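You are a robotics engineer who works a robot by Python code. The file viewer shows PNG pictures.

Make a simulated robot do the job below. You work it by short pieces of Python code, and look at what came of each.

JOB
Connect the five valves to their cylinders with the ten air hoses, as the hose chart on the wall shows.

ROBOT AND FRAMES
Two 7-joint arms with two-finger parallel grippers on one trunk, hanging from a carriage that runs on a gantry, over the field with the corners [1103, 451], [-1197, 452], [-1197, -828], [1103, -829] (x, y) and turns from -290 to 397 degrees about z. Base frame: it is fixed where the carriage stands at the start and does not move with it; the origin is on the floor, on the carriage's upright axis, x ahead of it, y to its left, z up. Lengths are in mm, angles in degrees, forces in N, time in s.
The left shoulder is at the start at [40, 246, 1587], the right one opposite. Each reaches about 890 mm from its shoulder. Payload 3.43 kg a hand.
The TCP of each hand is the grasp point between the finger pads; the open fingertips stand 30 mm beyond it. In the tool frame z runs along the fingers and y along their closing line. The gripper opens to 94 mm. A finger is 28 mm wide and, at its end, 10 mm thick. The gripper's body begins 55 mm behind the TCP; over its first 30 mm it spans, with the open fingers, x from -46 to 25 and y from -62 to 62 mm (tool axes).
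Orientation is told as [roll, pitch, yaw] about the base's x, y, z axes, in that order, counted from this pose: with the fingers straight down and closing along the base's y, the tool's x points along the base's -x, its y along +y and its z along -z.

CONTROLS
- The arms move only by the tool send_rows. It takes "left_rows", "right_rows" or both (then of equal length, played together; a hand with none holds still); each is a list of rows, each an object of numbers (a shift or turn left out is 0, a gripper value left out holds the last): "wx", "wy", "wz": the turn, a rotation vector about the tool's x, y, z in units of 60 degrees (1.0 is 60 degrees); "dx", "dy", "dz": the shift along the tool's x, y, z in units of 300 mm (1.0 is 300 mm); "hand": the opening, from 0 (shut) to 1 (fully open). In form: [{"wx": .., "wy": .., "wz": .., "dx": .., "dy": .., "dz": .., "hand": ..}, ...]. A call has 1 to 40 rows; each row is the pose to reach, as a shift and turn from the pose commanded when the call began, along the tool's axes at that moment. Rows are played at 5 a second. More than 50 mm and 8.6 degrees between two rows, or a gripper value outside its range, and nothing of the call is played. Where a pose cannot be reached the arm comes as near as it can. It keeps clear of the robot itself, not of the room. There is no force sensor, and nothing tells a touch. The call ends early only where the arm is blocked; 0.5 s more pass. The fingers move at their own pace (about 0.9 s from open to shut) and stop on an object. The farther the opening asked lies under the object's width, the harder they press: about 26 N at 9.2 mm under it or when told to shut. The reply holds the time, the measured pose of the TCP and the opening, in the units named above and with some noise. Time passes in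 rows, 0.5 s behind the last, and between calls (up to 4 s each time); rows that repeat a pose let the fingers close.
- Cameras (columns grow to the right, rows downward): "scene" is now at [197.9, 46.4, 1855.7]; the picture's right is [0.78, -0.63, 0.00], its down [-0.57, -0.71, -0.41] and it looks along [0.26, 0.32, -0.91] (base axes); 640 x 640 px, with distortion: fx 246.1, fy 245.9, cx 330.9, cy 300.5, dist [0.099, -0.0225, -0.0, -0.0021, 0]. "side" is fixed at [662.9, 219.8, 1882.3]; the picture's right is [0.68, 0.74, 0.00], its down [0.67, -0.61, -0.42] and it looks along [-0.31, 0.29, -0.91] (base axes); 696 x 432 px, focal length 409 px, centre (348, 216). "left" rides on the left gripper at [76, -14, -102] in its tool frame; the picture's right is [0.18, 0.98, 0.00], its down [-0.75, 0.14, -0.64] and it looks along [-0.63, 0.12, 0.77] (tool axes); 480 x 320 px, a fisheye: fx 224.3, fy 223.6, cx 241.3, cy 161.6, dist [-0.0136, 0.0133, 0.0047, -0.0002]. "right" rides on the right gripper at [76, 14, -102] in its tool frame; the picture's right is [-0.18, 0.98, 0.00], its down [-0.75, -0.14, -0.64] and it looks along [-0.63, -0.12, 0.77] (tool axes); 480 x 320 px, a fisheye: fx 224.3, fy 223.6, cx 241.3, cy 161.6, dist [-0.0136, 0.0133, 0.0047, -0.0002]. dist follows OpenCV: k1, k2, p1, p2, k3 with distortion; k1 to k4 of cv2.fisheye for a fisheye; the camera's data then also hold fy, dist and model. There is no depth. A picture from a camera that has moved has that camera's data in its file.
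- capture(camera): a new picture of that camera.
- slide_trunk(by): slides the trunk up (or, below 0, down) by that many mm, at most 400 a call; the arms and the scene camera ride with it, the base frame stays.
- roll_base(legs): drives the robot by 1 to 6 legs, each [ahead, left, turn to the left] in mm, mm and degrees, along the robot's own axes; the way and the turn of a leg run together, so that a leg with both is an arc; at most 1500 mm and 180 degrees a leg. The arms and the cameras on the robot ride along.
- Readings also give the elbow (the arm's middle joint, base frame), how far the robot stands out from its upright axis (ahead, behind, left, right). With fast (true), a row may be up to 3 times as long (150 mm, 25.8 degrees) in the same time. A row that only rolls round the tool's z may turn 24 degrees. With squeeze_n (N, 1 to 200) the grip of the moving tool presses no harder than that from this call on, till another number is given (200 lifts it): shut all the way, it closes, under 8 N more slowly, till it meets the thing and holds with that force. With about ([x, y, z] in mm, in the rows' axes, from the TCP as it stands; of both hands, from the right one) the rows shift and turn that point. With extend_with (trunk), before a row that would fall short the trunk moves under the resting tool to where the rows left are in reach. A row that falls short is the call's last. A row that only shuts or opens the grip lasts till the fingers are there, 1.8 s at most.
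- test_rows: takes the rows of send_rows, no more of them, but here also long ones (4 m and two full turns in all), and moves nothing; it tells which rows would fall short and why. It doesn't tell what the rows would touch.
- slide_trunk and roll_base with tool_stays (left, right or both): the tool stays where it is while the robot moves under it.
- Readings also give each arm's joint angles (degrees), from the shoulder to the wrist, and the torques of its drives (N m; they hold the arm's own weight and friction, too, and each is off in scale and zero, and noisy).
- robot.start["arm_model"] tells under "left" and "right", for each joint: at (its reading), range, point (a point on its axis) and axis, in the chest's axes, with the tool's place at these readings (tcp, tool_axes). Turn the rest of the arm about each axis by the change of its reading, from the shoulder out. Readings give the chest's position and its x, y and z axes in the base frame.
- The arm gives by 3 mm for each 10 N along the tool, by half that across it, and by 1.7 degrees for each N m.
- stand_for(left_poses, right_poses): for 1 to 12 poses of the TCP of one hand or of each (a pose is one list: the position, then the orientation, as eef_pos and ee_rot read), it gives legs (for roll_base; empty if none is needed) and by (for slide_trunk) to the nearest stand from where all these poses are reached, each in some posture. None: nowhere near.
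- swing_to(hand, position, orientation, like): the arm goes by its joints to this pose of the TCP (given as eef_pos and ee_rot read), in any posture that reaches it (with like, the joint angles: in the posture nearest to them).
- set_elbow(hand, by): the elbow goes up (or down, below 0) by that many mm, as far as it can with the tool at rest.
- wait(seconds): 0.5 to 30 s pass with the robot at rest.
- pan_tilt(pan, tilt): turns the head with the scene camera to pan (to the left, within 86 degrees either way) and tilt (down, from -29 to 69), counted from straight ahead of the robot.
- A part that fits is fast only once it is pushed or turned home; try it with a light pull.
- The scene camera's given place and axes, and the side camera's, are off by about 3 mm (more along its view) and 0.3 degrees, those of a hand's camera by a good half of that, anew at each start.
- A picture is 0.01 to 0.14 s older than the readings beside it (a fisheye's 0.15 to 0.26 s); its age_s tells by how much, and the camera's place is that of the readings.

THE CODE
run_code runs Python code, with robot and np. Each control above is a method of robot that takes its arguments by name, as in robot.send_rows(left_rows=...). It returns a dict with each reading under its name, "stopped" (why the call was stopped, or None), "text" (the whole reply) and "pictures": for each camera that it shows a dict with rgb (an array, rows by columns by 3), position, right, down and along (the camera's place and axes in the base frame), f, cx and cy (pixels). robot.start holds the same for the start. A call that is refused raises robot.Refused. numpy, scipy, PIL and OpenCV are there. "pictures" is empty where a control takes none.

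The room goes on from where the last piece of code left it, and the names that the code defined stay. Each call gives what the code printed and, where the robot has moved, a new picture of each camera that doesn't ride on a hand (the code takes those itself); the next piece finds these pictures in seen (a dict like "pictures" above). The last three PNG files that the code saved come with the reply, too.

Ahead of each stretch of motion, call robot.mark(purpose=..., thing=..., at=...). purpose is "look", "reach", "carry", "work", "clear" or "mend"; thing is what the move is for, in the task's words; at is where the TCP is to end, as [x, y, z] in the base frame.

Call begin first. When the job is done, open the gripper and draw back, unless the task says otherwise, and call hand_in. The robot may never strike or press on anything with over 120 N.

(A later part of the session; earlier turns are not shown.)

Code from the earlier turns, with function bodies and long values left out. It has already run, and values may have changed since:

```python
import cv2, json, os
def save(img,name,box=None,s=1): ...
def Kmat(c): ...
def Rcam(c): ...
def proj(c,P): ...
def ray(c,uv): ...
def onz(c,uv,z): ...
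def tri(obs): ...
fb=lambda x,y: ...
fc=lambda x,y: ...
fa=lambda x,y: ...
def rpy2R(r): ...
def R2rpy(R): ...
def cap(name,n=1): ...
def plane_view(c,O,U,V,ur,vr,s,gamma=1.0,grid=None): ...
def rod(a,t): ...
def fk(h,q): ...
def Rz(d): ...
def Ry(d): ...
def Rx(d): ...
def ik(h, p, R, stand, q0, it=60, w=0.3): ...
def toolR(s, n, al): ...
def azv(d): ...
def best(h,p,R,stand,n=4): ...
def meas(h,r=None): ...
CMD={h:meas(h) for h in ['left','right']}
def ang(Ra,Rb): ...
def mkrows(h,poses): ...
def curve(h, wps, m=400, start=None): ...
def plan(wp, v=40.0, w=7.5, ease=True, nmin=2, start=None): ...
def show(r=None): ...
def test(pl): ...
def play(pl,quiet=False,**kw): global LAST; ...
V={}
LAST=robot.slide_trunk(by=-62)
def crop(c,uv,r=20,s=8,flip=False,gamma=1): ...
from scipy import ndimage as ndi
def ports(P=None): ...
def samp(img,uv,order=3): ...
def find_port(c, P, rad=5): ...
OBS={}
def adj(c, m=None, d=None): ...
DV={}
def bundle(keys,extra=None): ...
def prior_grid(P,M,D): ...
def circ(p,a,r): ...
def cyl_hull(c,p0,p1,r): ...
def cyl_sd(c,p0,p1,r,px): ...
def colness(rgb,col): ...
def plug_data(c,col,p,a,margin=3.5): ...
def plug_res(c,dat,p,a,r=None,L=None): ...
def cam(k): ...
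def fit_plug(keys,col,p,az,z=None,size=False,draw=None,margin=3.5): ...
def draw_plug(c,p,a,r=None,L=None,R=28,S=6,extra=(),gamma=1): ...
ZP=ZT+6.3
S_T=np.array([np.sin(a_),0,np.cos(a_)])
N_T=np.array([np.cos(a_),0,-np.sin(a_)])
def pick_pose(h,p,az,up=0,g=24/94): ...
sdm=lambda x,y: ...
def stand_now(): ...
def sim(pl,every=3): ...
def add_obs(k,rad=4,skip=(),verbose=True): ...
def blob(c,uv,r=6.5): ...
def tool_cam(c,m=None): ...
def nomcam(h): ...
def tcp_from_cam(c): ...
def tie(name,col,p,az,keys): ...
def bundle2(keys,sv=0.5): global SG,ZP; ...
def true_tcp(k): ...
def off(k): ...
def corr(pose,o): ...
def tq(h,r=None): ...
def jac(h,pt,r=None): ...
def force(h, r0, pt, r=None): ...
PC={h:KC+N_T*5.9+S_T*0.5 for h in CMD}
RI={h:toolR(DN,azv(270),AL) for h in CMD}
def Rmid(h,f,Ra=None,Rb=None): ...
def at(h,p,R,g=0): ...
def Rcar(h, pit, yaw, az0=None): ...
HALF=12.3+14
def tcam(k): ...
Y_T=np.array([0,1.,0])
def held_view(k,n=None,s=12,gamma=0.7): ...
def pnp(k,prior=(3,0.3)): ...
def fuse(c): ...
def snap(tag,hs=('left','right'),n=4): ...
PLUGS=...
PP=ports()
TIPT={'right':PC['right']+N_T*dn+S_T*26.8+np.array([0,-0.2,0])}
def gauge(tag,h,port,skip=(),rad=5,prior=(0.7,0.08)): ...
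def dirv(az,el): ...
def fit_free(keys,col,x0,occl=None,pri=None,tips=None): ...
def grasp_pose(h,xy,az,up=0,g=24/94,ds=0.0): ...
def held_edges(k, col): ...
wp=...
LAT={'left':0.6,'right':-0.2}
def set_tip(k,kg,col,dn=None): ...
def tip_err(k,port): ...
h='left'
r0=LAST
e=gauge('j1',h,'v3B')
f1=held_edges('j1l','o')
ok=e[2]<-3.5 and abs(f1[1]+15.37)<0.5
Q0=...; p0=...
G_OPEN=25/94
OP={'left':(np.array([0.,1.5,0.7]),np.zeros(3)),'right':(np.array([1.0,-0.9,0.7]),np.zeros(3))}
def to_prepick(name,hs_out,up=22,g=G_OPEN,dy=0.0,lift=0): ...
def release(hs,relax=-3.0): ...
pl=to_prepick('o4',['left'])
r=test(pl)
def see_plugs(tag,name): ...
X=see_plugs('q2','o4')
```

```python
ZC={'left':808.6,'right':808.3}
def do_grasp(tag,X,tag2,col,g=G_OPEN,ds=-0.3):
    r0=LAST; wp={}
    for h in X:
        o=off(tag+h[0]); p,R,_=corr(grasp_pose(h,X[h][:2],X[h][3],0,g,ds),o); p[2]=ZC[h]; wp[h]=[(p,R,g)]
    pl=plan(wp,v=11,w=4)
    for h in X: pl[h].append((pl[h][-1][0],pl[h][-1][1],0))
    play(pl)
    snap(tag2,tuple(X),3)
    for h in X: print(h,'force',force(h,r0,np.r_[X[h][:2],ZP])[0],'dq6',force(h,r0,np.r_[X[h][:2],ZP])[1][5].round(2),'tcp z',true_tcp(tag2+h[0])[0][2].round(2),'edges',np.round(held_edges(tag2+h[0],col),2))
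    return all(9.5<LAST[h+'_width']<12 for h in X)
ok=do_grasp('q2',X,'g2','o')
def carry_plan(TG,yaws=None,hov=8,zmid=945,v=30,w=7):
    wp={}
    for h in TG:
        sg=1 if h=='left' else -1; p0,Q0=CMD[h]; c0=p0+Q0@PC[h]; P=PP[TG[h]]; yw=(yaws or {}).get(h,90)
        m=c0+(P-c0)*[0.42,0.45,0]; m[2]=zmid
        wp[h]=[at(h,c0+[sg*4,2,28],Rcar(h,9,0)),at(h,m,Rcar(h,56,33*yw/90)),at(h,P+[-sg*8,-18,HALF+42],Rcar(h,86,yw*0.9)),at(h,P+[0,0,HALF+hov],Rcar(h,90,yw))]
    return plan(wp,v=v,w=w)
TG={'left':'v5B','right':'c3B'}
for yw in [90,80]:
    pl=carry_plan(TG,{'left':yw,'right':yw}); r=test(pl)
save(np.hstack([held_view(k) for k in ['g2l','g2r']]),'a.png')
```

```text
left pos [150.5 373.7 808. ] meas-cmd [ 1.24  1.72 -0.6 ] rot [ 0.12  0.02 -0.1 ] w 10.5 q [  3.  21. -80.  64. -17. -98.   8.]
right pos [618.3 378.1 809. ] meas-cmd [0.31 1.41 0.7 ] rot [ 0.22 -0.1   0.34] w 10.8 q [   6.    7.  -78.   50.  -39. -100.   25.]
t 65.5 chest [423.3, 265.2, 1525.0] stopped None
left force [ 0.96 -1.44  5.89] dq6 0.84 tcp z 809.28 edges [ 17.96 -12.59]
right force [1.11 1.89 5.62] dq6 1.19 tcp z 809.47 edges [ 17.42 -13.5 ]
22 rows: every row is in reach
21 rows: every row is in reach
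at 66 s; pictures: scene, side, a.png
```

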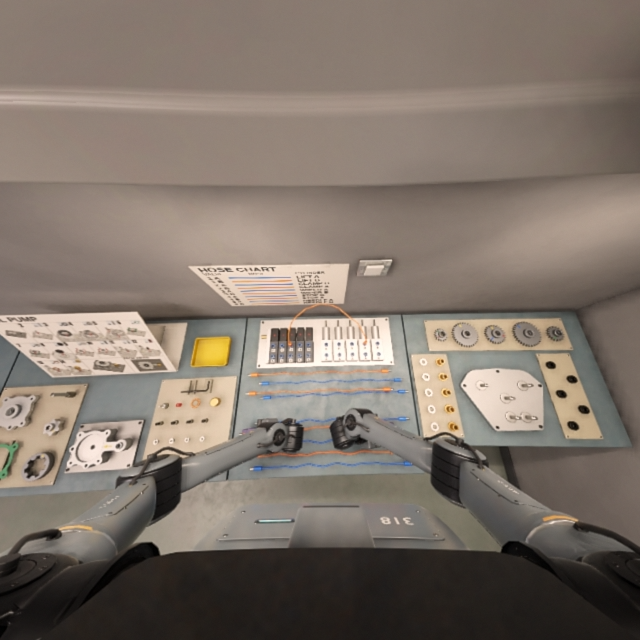

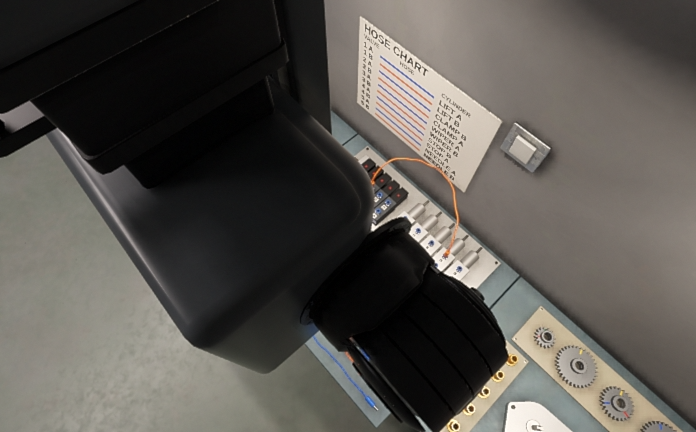

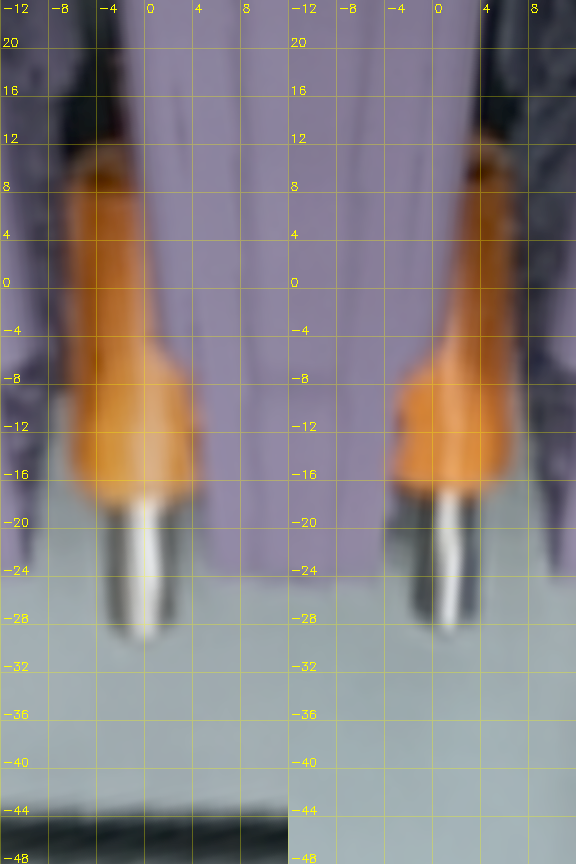

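```python
pl=carry_plan(TG,{'left':84,'right':84}); r=test(pl); assert 'every row' in r['text']
robot.mark(purpose='carry',thing='orange hose to valve 5 B and NEEDLE B',at=[516,645,872])
play(pl)
USED=['v3B','c4B']
def held_side(k,col):
    h=V[k]['hand']; sg=1 if h=='right' else -1; c=tcam(k); us=np.arange(0,12,0.1); f,b=held_edges(k,col)
    P=PC[h]+np.arange(f-9,f-4,0.5)[None,:,None]*S_T-sg*us[:,None,None]*Y_T; uv=proj(c,P).astype(np.float32)
    im=cv2.remap(c['rgb'].astype(np.float32),uv[...,0],uv[...,1],cv2.INTER_CUBIC).mean(1)
    d=im[:,0]-im[:,2]; v=(d if col=='o' else -d)/(im.max(1)+15); g=-ndi.gaussian_filter1d(v,6,order=1); i=g.argmax()
    w=np.clip(g,0,None)**2*(np.abs(us-us[i])<1.5); return sg*(w*us).sum()/w.sum()
def hover_look(tag,TG,col,ref=None,rad=5):
    snap(tag,tuple(TG),5); E={}
    for h in TG:
        k=tag+h[0]; add_obs(k,rad,skip=USED,verbose=False); d,rms,sd_=pnp(k,(0.7,0.08)); DV[k]=d
        set_tip(k,None,col,0.6); E[h]=tip_err(k,TG[h])
        print('  ports',len(OBS[k]),'rms %.2f'%rms,'dv',d,'side %.2f'%held_side(k,col),'tip-port',E[h],'axis',np.degrees((true_tcp(k)[1]@S_T)[:2]),'w',LAST[h+'_width'])
    ims=[]
    for h in TG:
        ims+=([held_view(ref+h[0])] if ref else [])+[held_view(tag+h[0])]
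    save(np.hstack(ims),'a.png')
    save(np.vstack([V[tag+h[0]]['rgb'][::-1,::-1] for h in TG]),'b.png',None,2)
    return E
E=hover_look('h3',TG,'o','g2')
for k in ['h1r','i1r','i3r','h2l','j1l','j2l']: print(k,held_side(k,'o'))
```

```text
21 rows: every row is in reach
left pos [345.5 646.9 893.3] meas-cmd [ 0.01  2.54 -0.55] rot [ 0.2  -0.02 -0.  ] w 0.1 q [-19.  -8. -19.  86.  20. -32. -10.]
right pos [516.4 642.8 894.7] meas-cmd [-1.97 -1.52  0.85] rot [ 0.13 -0.23 -0.07] w 10.7 q [-12.   8. -36.  87.  23. -38.  10.]
t 70.2 chest [423.2, 265.1, 1525.0] stopped None
h3l front 9.16 back -16.85 len 26.01 dn 0.60
  ports 15 rms 0.17 dv [ 0.02 -0.49 -0.71  0.02 -0.03  0.  ] side -9.01 tip-port [-0.29  1.79 13.57] axis [0.03 0.17] w 0.1
h3r front 16.63 back -13.19 len 29.83 dn 0.60
  ports 10 rms 0.26 dv [ 0.94  0.34 -0.68  0.09 -0.07  0.02] side 6.49 tip-port [-0.23 -1.47  7.52] axis [0.34 0.14] w 10.7
h1r 6.127674878963425
i1r 7.06283532754269
i3r 6.97217533410524
h2l -6.972062649745552
j1l -6.416330353024391
j2l -6.503900647092022
at 70 s; pictures: scene, side, a.png, b.png
```

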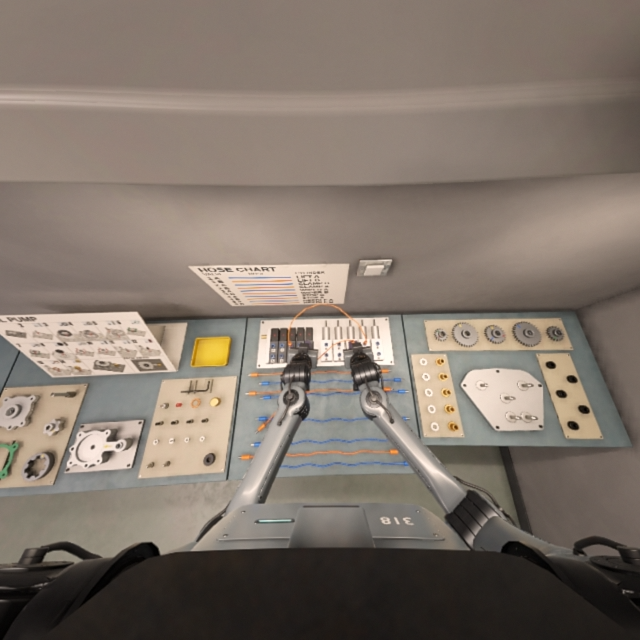

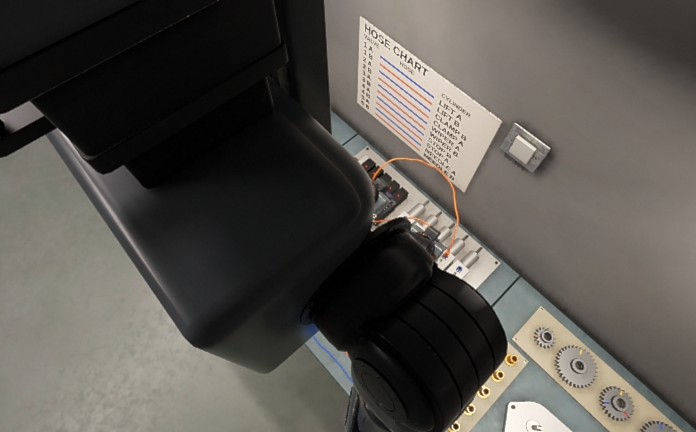

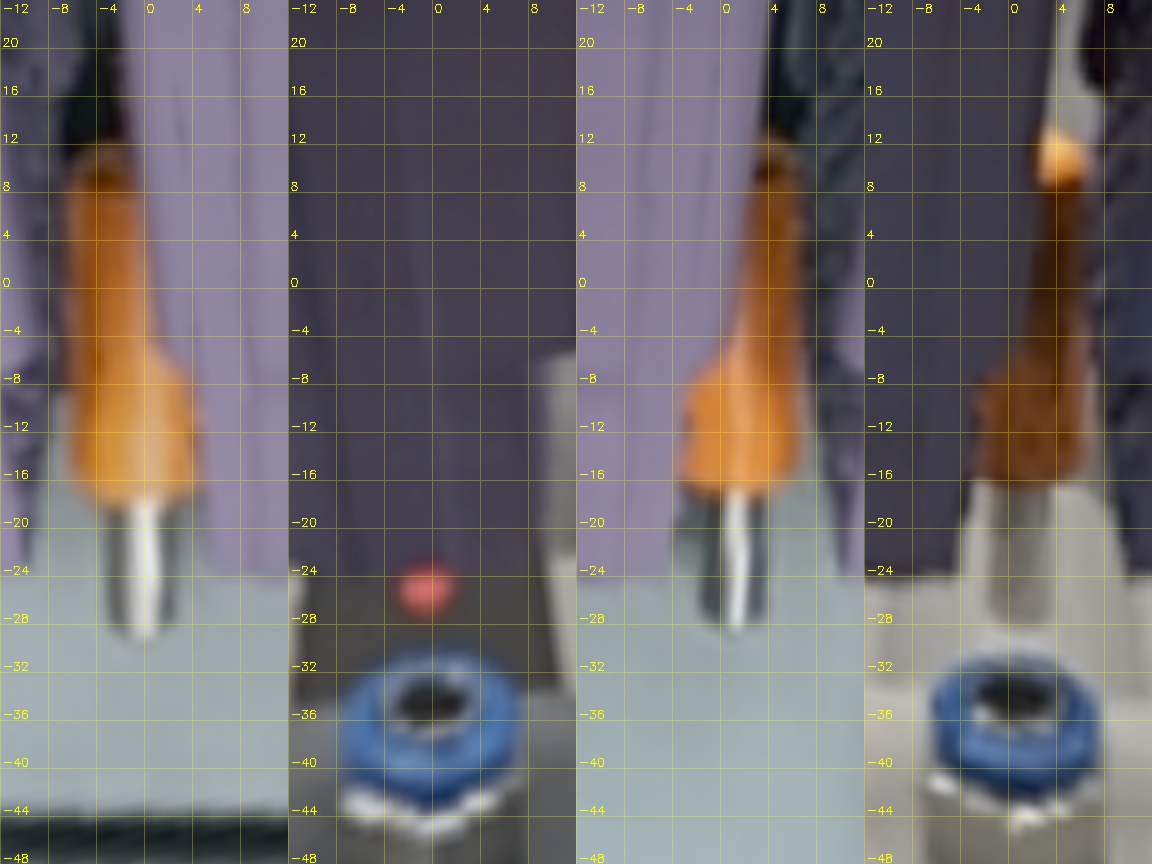

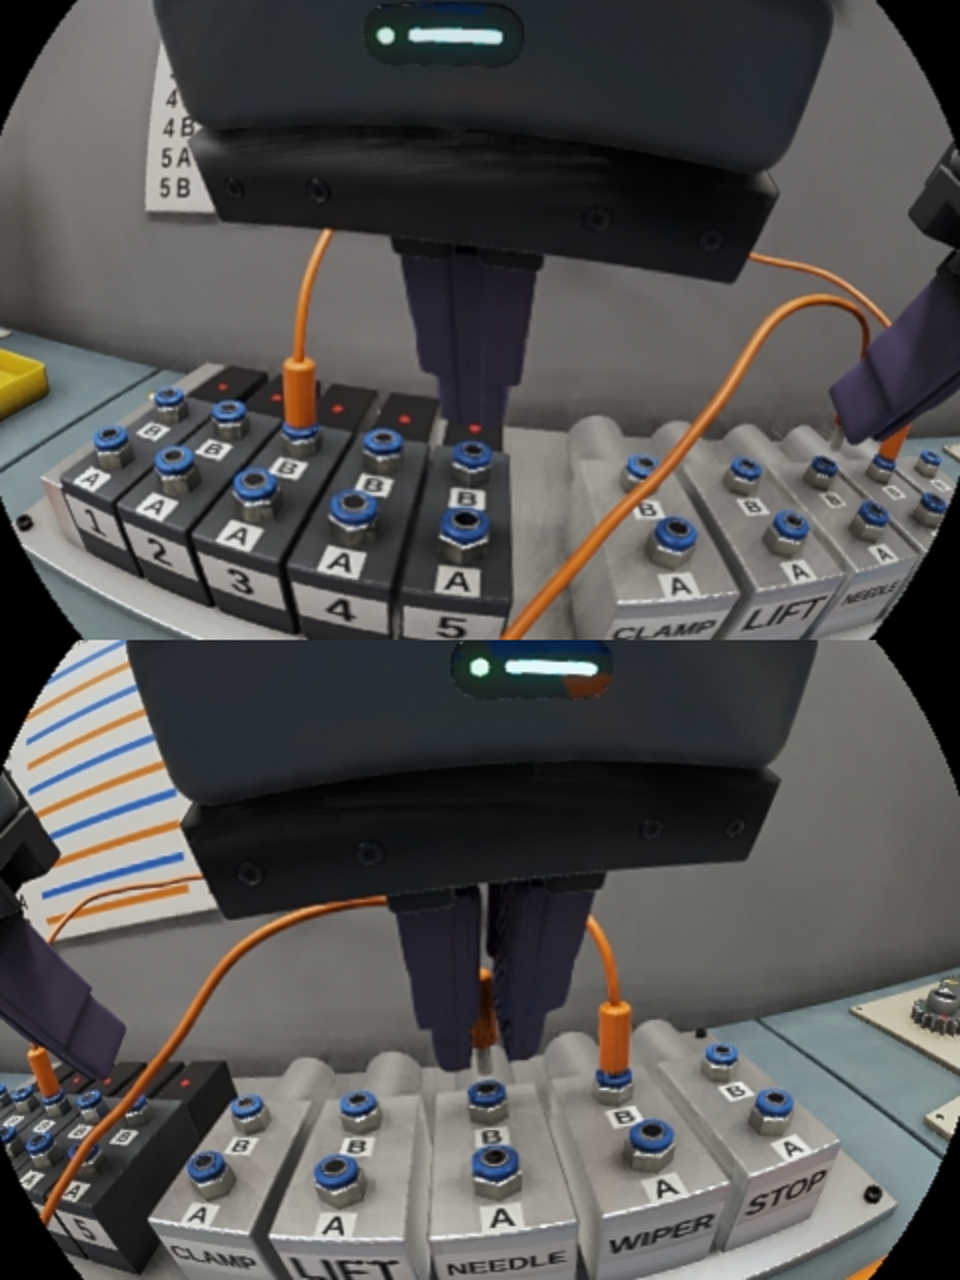

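```python
sc_=cap('scene',5)
save(sc_['rgb'],'a.png',(220,290,440,490),5)
save(plane_view(sc_,[0,0,ZP],[1,0,0],[0,1,0],(80,760),(220,820),2,1,50),'b.png')
print(LAST['text'])
for p,R,g in pl['left'][:10]: print((p+R@PC['left']).round(1),g)
for (p,R,g),(p2,R2,g2) in list(zip(pl['left'],pl['right']))[:12]:
    a=p+R@(PC['left']-S_T*12); b=p2+R2@(PC['right']-S_T*12); print(round(np.linalg.norm(a-b),1),np.degrees(np.arccos(-(R@S_T)@(b-a)/np.linalg.norm(b-a))).round())
```

```text
clock: 70.2
left_eef_pos: [345.5, 646.9, 893.3]
left_ee_rot: [0.0, -35.2, 84.0]
left_width: 0.1
left_joint angles: [-19.2, -7.6, -18.7, 86.5, 20.0, -32.5, -9.7]
left_joint torques: [3.3, -5.21, -1.3, 9.67, -0.46, 0.56, -0.03]
left_elbow: [231.1, 226.8, 1201.9]
right_eef_pos: [516.4, 642.8, 894.7]
right_ee_rot: [-0.3, -35.1, 96.1]
right_width: 10.7
right_joint angles: [-12.2, 8.0, -36.5, 86.6, 22.7, -38.4, 9.9]
right_joint torques: [3.43, -2.09, 0.4, 7.76, 0.12, 0.61, -0.01]
right_elbow: [697.1, 253.4, 1189.9]
left joints allow a turn about the tool's z of: [330.0, 0.0]
right joints allow a turn about the tool's z of: [60.0, -320.0]
trunk travel left (down, up): [-678.0, 103.0]
robot x, y, heading: [424.0, 264.9, 88.5]
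stands out: [409.0, 118.0, 311.0, 350.0]
chest position: [423.2, 265.1, 1525.0]
chest axes: [[0.0253, 0.9997, 0.0], [-0.9997, 0.0253, 0.0001], [0.0001, 0.0, 1.0]]
head pan, tilt: [0.1, 68.7]
[132.7 372.  791.1] 0.0
[134.9 373.2 806.9] 0.0
[139.9 377.5 828.8] 0.0
[147.5 387.5 850.6] 0.0
[156.5 401.  871.2] 0.0
[166.5 416.7 890.1] 0.0
[177.1 433.8 907.1] 0.0
[188.4 452.  922. ] 0.0
[200.4 471.2 934.2] 0.0
[213.5 491.2 942.7] 0.0
477.6 2.0
473.4 7.0
464.8 14.0
453.2 20.0
440.2 27.0
426.3 33.0
411.9 39.0
396.8 45.0
380.8 51.0
363.3 57.0
343.1 63.0
320.0 69.0
at 70 s; pictures: a.png, b.png
```

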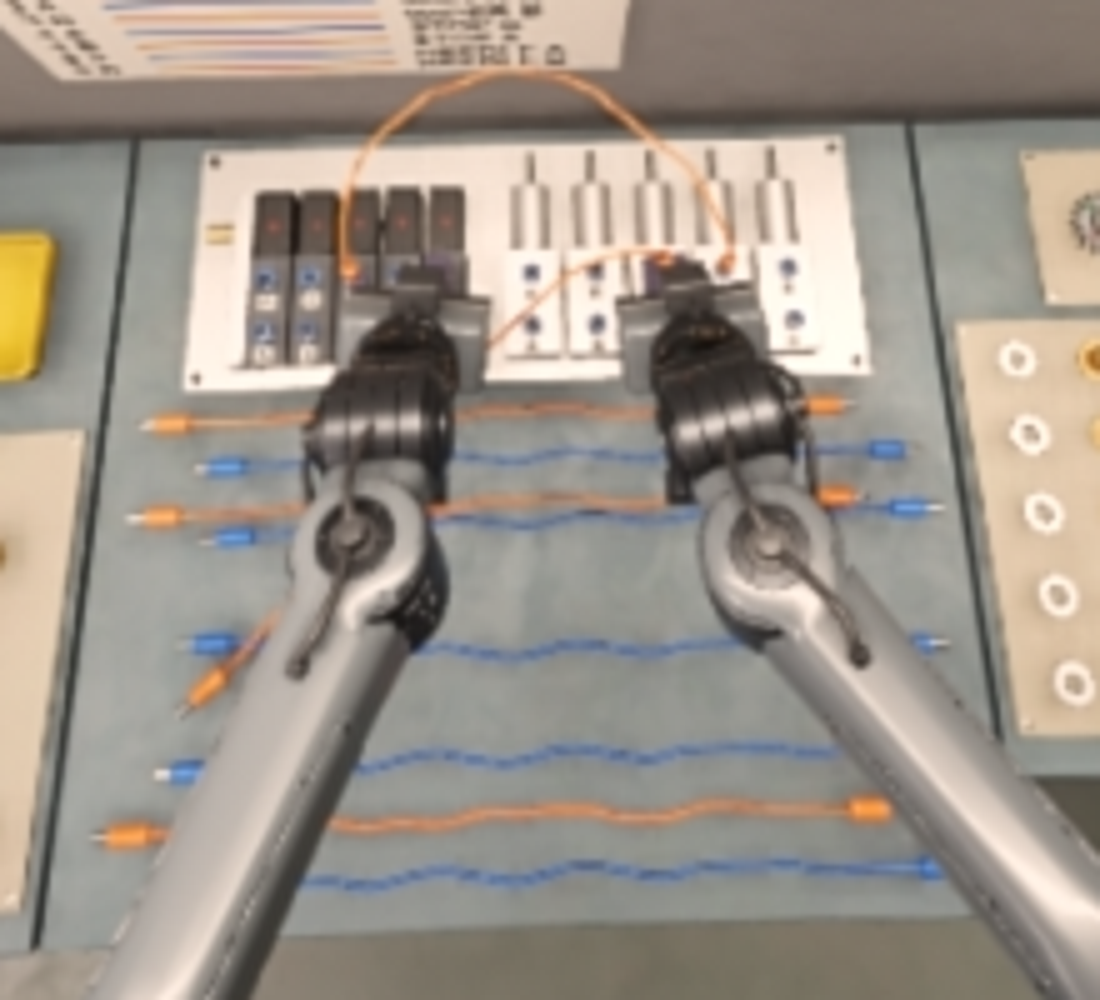

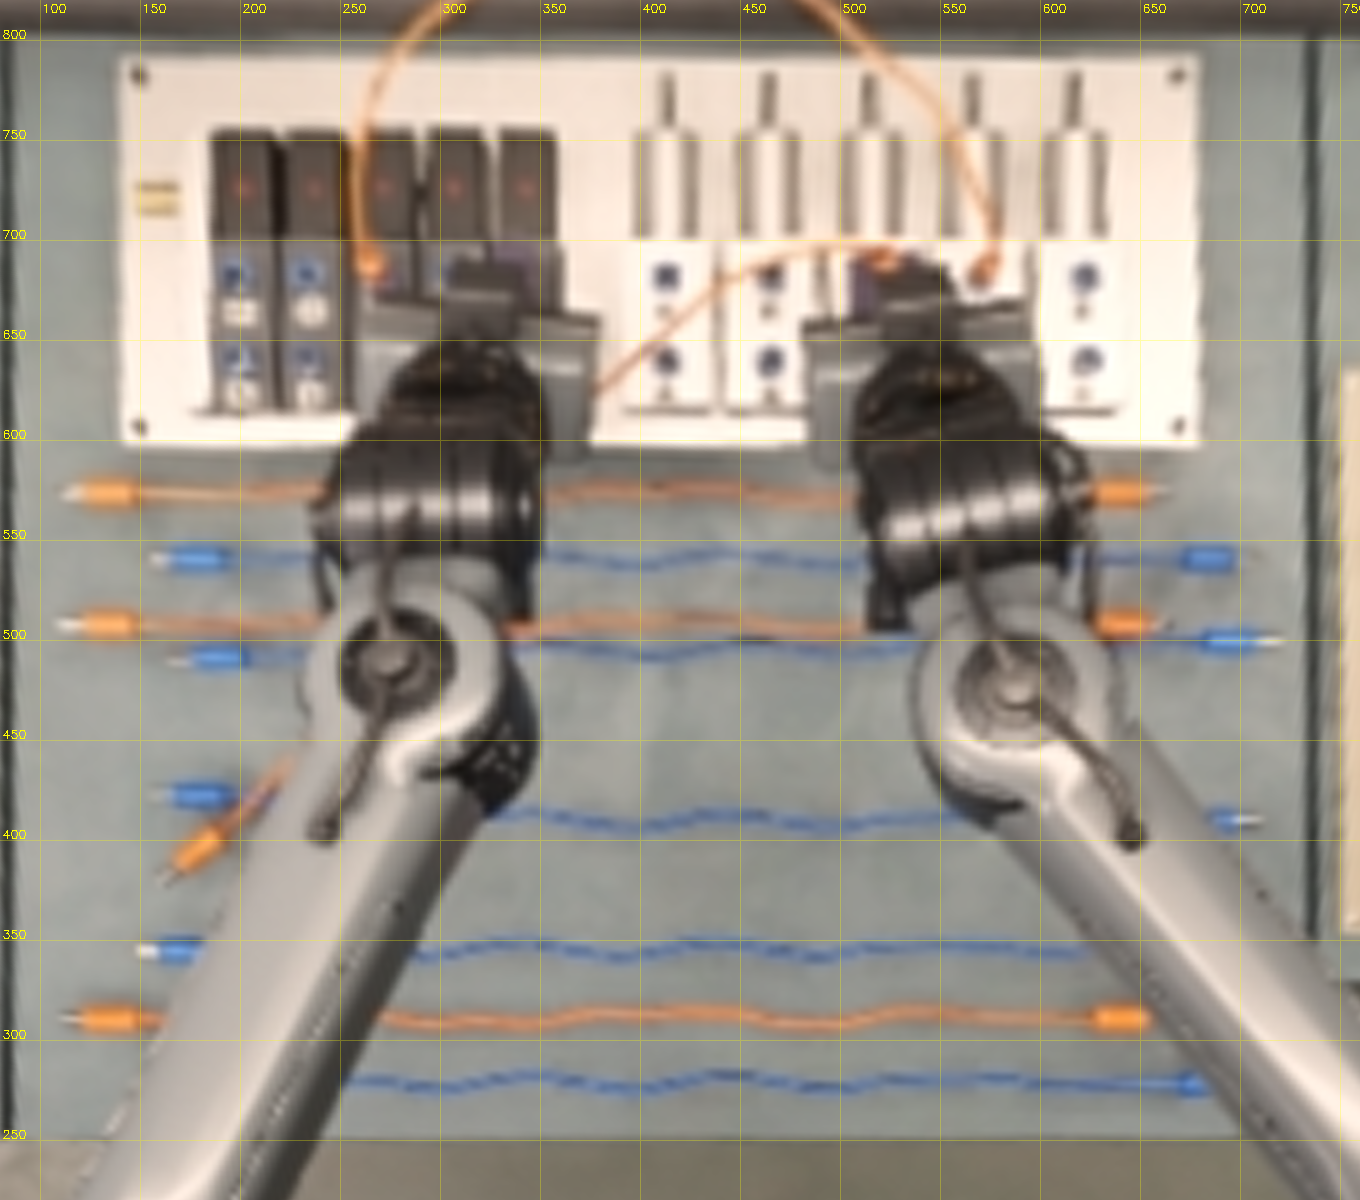

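```python
HOME=13.2
def insert(E,TG,tag,col):
    hs=list(E); r0=LAST; e0={h:held_edges(tag+h[0],col) for h in hs}; sk=USED+list(TG.values())
    wp={h:[(CMD[h][0]-E[h]+[0,0,3],CMD[h][1],0),(CMD[h][0]-E[h]+[0,0,-5.5],CMD[h][1],0)] for h in hs}
    play(plan(wp,v=4.5),True); e={}; ok=True
    for h in hs:
        F=force(h,r0,PP[TG[h]])[0]; e[h]=gauge(tag+'a',h,TG[h],sk); f=held_edges(tag+'a'+h[0],col); print('   F',F,'edges',np.round(f,2))
        ok&=(e[h][2]<-3.0) and abs(f[1]-e0[h][1])<0.7 and F[2]<13
    if ok:
        ph={h:CMD[h][0]+[0,0,-HOME-e[h][2]+1.0] for h in hs}
        play(plan({h:[(ph[h]+[0,0,-4.3],CMD[h][1],0)] for h in hs},v=4.5),True)
        for h in hs: gauge(tag+'b',h,TG[h],sk); print('   F',force(h,r0,PP[TG[h]])[0])
        play(plan({h:[(ph[h]+[0,0,4.0],CMD[h][1],0)] for h in hs},v=6),True)
        for h in hs: e[h]=gauge(tag+'c',h,TG[h],sk); print('   F',force(h,r0,PP[TG[h]])[0],'edges',np.round(held_edges(tag+'c'+h[0],col),2))
        ok=all(e[h][2]<-12.2 for h in hs)
    show(); print('ok',ok)
    save(np.hstack([held_view(tag+s+h[0],s=10) for h in hs for s in 'abc' if tag+s+h[0] in V]),'a.png')
    return ok
LAT['right']=-0.4; set_tip('h3r',None,'o',0.7); E={'right':tip_err('h3r','c3B')}
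robot.mark(purpose='work',thing='orange hose plug home in NEEDLE B',at=list(CMD['right'][0]-E['right']-[0,0,13]))
ok=insert(E,{'right':'c3B'},'h3','o')
sc_=cap('scene',5)
save(plane_view(sc_,[0,0,ZP],[1,0,0],[0,1,0],(100,300),(320,480),6,1,20),'b.png')
```

```text
h3r front 16.63 back -13.19 len 29.83 dn 0.70
h3ar 11 ports; tip-port [-0.36 -0.19 -3.93]
   F [-1.51 -1.97  4.08] edges [ 16.86 -13.28]
h3br 11 ports; tip-port [ -0.36   0.01 -13.22]
   F [-0.05 -7.18 15.83]
h3cr 11 ports; tip-port [ -0.43  -0.18 -13.28]
   F [-0.2  -1.5  -2.73] edges [ 16.48 -13.32]
left pos [344.6 645.5 892.2] meas-cmd [-0.89  1.14 -1.65] rot [ 0.1  -0.01 -0.1 ] w 0.1 q [-19.  -8. -19.  87.  20. -33. -10.]
right pos [517.6 643.4 873.2] meas-cmd [-0.8  -2.47 -3.32] rot [-0.21  0.06  0.16] w 10.7 q [-11.   7. -36.  82.  20. -36.  11.]
t 73.7 chest [423.1, 265.1, 1524.6] stopped None
ok True
at 74 s; pictures: scene, side, a.png, b.png
```

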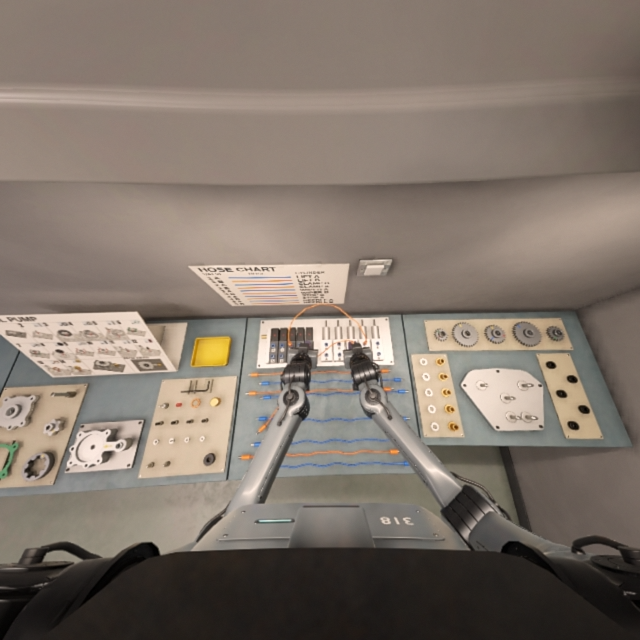

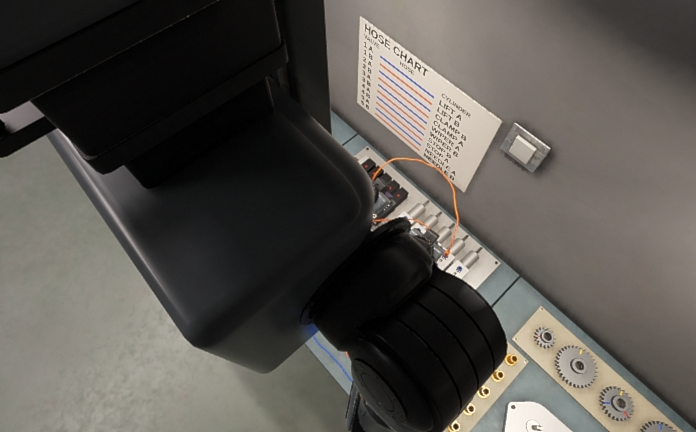

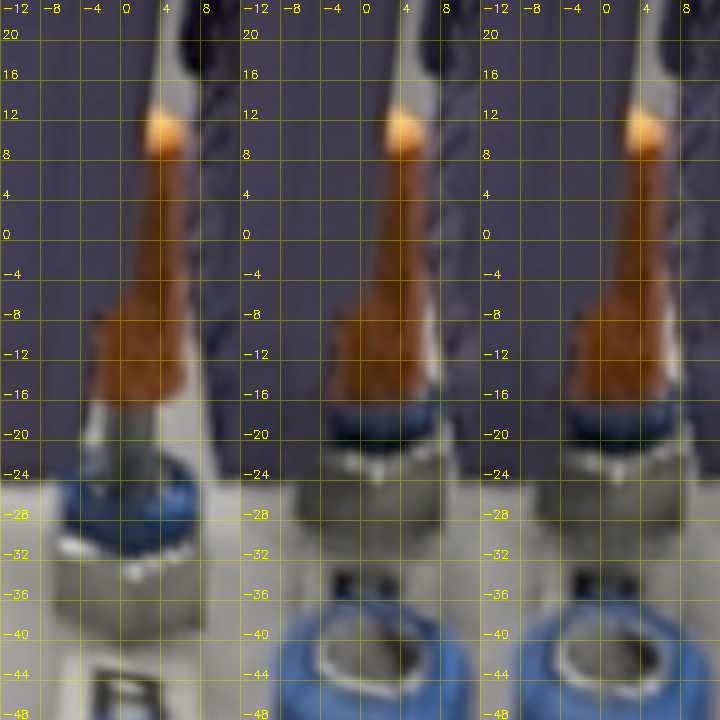

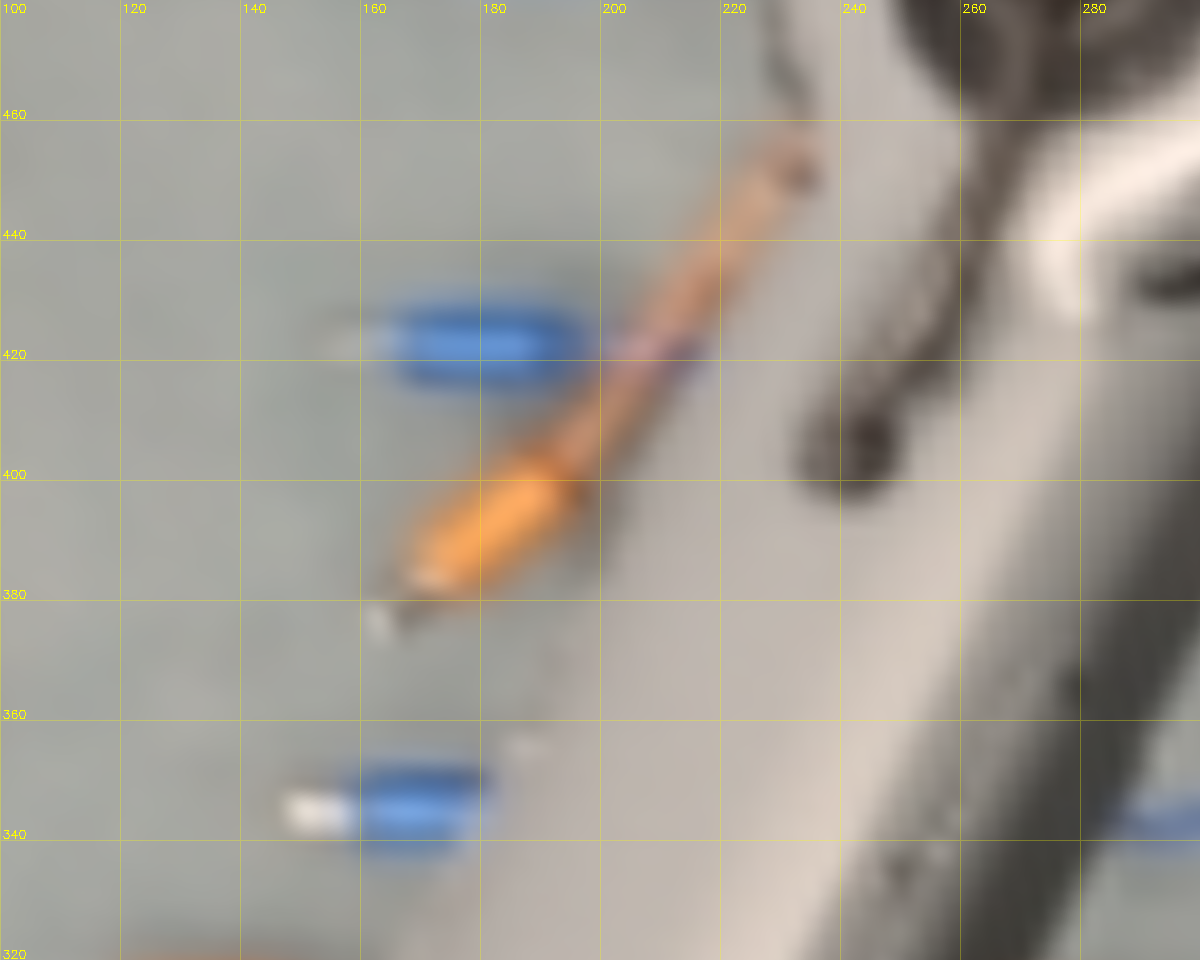

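```python
USED.append('c3B')
pr,Qr=CMD['right']; pl_,Ql=CMD['left']; XY=np.array([184.5,386.5]); AZL=216
end=corr(grasp_pose('left',XY,AZL,22,22/94),OP['left'])
wp={'right':[(pr+[2,-17,24],Qr,G_OPEN),at('right',[600,545,925],Rcar('right',75,60),G_OPEN),at('right',[660,450,920],Rcar('right',55,33),G_OPEN)],
    'left':[(pl_+[-6,-22,20],Ql,0.1),at('left',[235,480,900],Rcar('left',52,58),22/94),end]}
pl=plan(wp,v=35,w=7.5); r=test(pl); sim({'left':pl['left']},4)
assert 'every row' in r['text']
robot.mark(purpose='clear',thing='orange hose plug in NEEDLE B',at=list(pr+[2,-17,24]))
release(['right'])
robot.mark(purpose='mend',thing='loose plug of the orange hose',at=list(end[0]-[0,0,22]))
play(pl)
snap('q3',('left',)); D=[]
x,e=fit_plug(['q3l'],'o',np.r_[XY,ZP],AZL,z=ZP,size=True,draw=D); print(x,e,off('q3l'))
save(V['q3l']['rgb'],'a.png',None,2.5); save(D[0],'b.png',None,2)
```

```text
18 rows: every row is in reach
left 0 tcp [344. 639. 900.] q [-20.  -4. -23.  89.  22. -34.  -7.] e 0.0 m 19 elbow [ 213.  224. 1198.] w5 [ 330.  457. 1083.] w6 [ 333.  531. 1056.]
left 4 tcp [287. 543. 924.] q [-29.  13. -26. 107.  14. -54.   0.] e 0.0 m 36 elbow [ 113.  174. 1220.] w5 [ 250.  403. 1120.] w6 [ 271.  475. 1101.]
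left 8 tcp [232. 475. 927.] q [-32.  12. -14. 111. -13. -80.   1.] e 0.0 m 33 elbow [ 109.  162. 1227.] w5 [ 195.  418. 1135.] w6 [ 236.  482. 1117.]
left 12 tcp [204. 422. 897.] q [-23.  17. -25.  99. -14. -99.   1.] e 0.0 m 16 elbow [  91.  211. 1211.] w5 [ 215.  436. 1090.] w6 [ 267.  489. 1063.]
left 16 tcp [198. 396. 835.] q [  -6.   12.  -43.   66.  -13. -107.    4.] e 0.0 m 8 elbow [ 128.  297. 1188.] w5 [266. 454. 995.] w6 [320. 487. 949.]
left 17 tcp [198. 395. 831.] q [  -5.   11.  -44.   63.  -13. -107.    4.] e 0.0 m 8 elbow [ 134.  305. 1187.] w5 [271. 455. 988.] w6 [324. 487. 940.]
left pos [198.  395.2 829.9] meas-cmd [-0.29  0.18 -0.7 ] rot [ 0.21 -0.09 -0.16] w 21.2 q [  -4.    8.  -37.   59.  -37. -107.   24.]
right pos [667.  444.6 947.2] meas-cmd [-0.45 -0.56  0.17] rot [0.11 0.17 0.2 ] w 25.2 q [-29.  30. -13. 115. -58. -68.  25.]
t 79.6 chest [423.2, 265.2, 1525.1] stopped None
[183.15 388.38 786.89 219.03   6.12  24.55] 0.08957977003301056 (array([-0.32,  0.41, -0.56]), array([ 0., -0., -0.]))
at 80 s; pictures: scene, side, a.png, b.png
```

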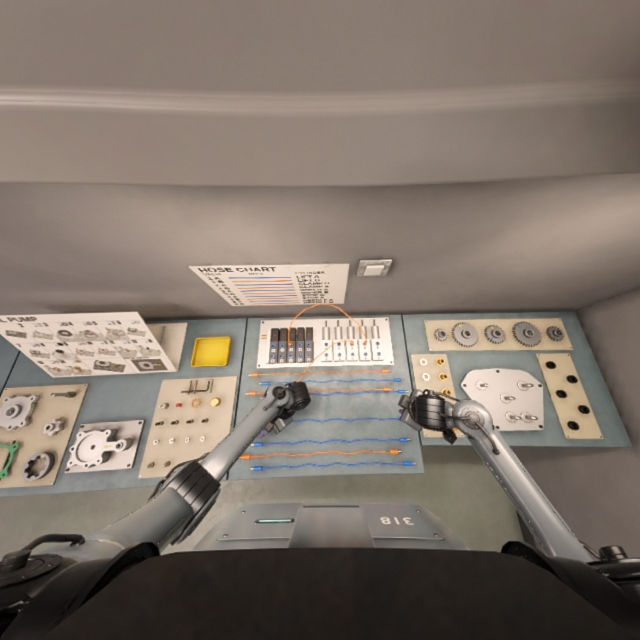

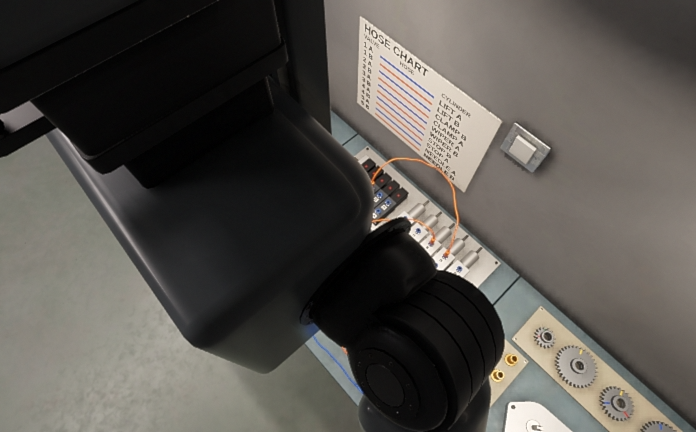

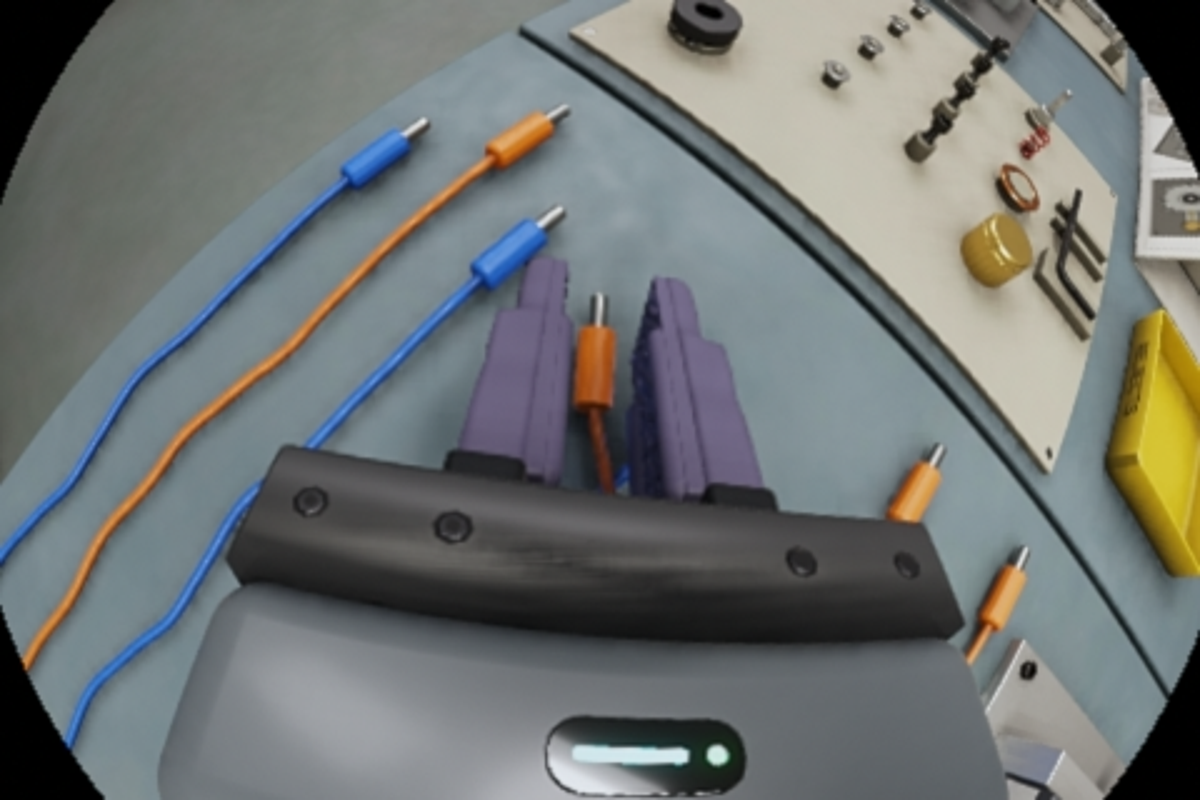

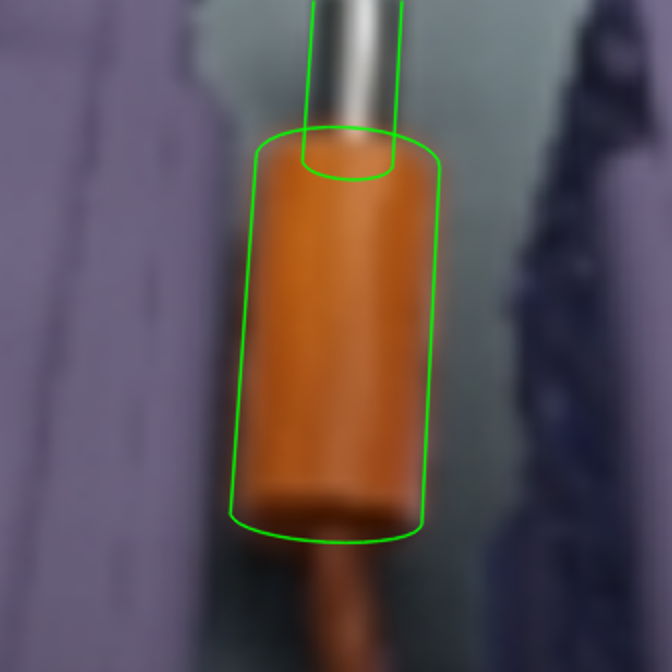

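```python
ok=do_grasp('q3',{'left':x},'g3','o',g=21/94,ds=1.5)
save(np.hstack([held_view(k) for k in ['m4l','g2l','g3l']]),'a.png')
h='left'; p0,Q0=CMD[h]; c0=p0+Q0@PC[h]; P=PP['v5B']
wp={h:[at(h,c0+[10,8,28],Rcar(h,12,39)),at(h,[262,520,935],Rcar(h,58,58)),at(h,P+[-10,-18,HALF+42],Rcar(h,86,85)),at(h,P+[0,0,HALF+8],RI[h])]}
pl=plan(wp,v=30,w=7); r=test(pl)
```

```text
left pos [194.4 400.  808.4] meas-cmd [-1.15  2.24 -0.2 ] rot [-0.06  0.1   0.11] w 10.4 q [  -0.    7.  -38.   50.  -34. -101.   23.]
right pos [666.9 445.5 946.3] meas-cmd [-0.55  0.34 -0.73] rot [0.11 0.17 0.2 ] w 25.2 q [-29.  30. -13. 115. -58. -68.  25.]
t 81.7 chest [423.0, 265.4, 1525.1] stopped None
left force [-1.07  1.06  4.84] dq6 0.89 tcp z 809.63 edges [ 14.8  -15.05]
18 rows: every row is in reach
at 82 s; pictures: scene, side, a.png
```

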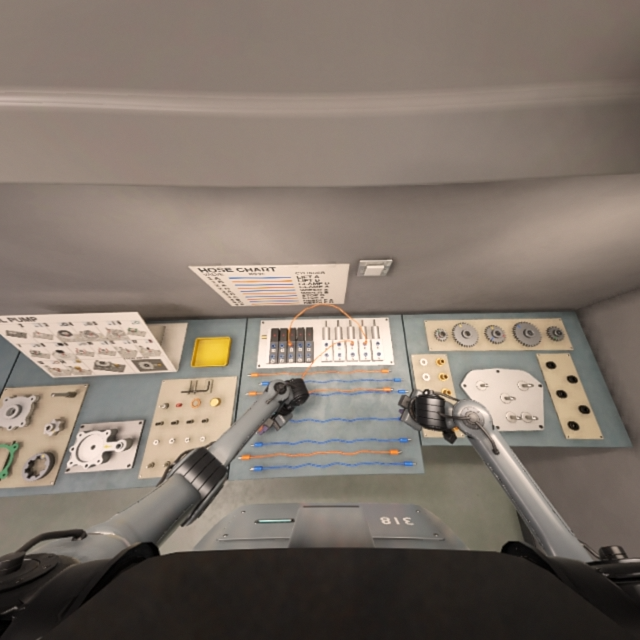

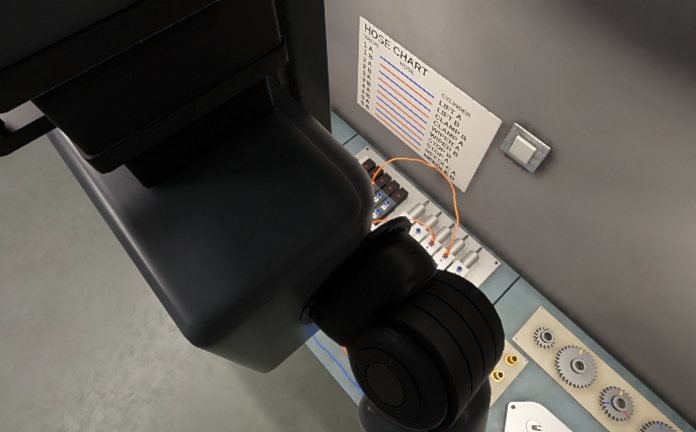

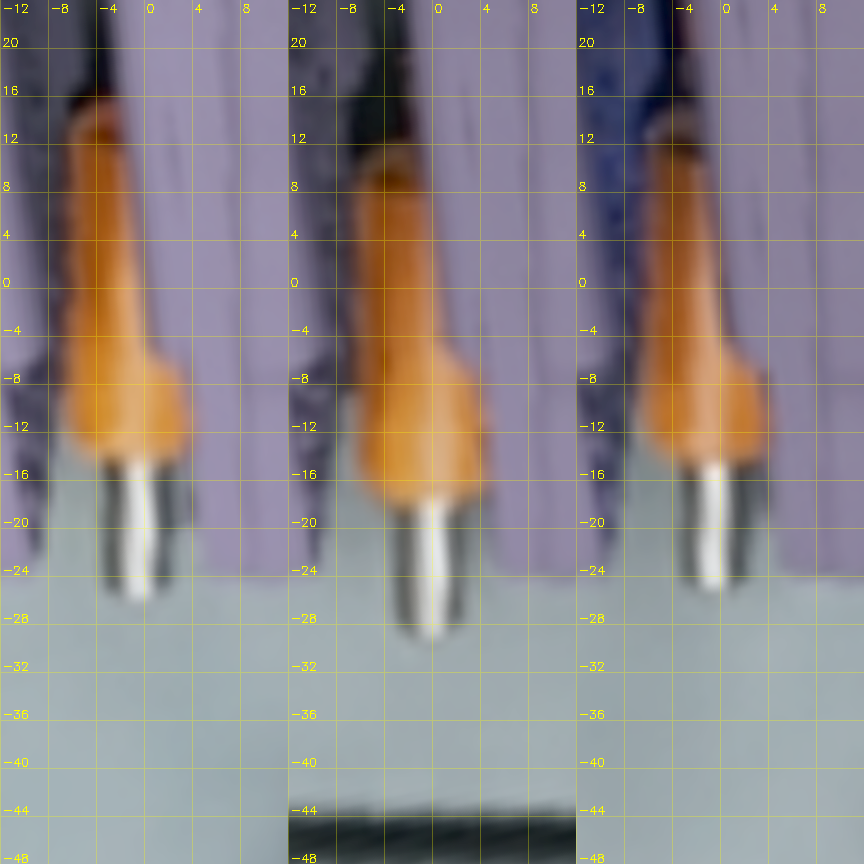

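```python
robot.mark(purpose='carry',thing='orange hose plug to valve 5 B',at=[348,645,872])
play(pl)
E=hover_look('h4',{'left':'v5B'},'o','g3')
```

```text
left pos [346.3 644.6 893. ] meas-cmd [-1.57  0.36 -0.85] rot [-0.2  -0.25 -0.17] w 10.3 q [ -1.  18. -58.  85.  32. -47.  34.]
right pos [667.9 445.4 946.3] meas-cmd [ 0.45  0.24 -0.73] rot [0.11 0.17 0.2 ] w 25.2 q [-29.  30. -13. 115. -58. -68.  25.]
t 85.7 chest [423.2, 265.1, 1525.0] stopped None
h4l front 14.37 back -15.02 len 29.39 dn 0.60
  ports 14 rms 0.16 dv [ 0.7  -0.06 -0.01  0.04  0.    0.01] side -7.01 tip-port [-0.43  0.26  8.89] axis [ 0.23 -0.15] w 10.3
at 86 s; pictures: scene, side, a.png, b.png
```

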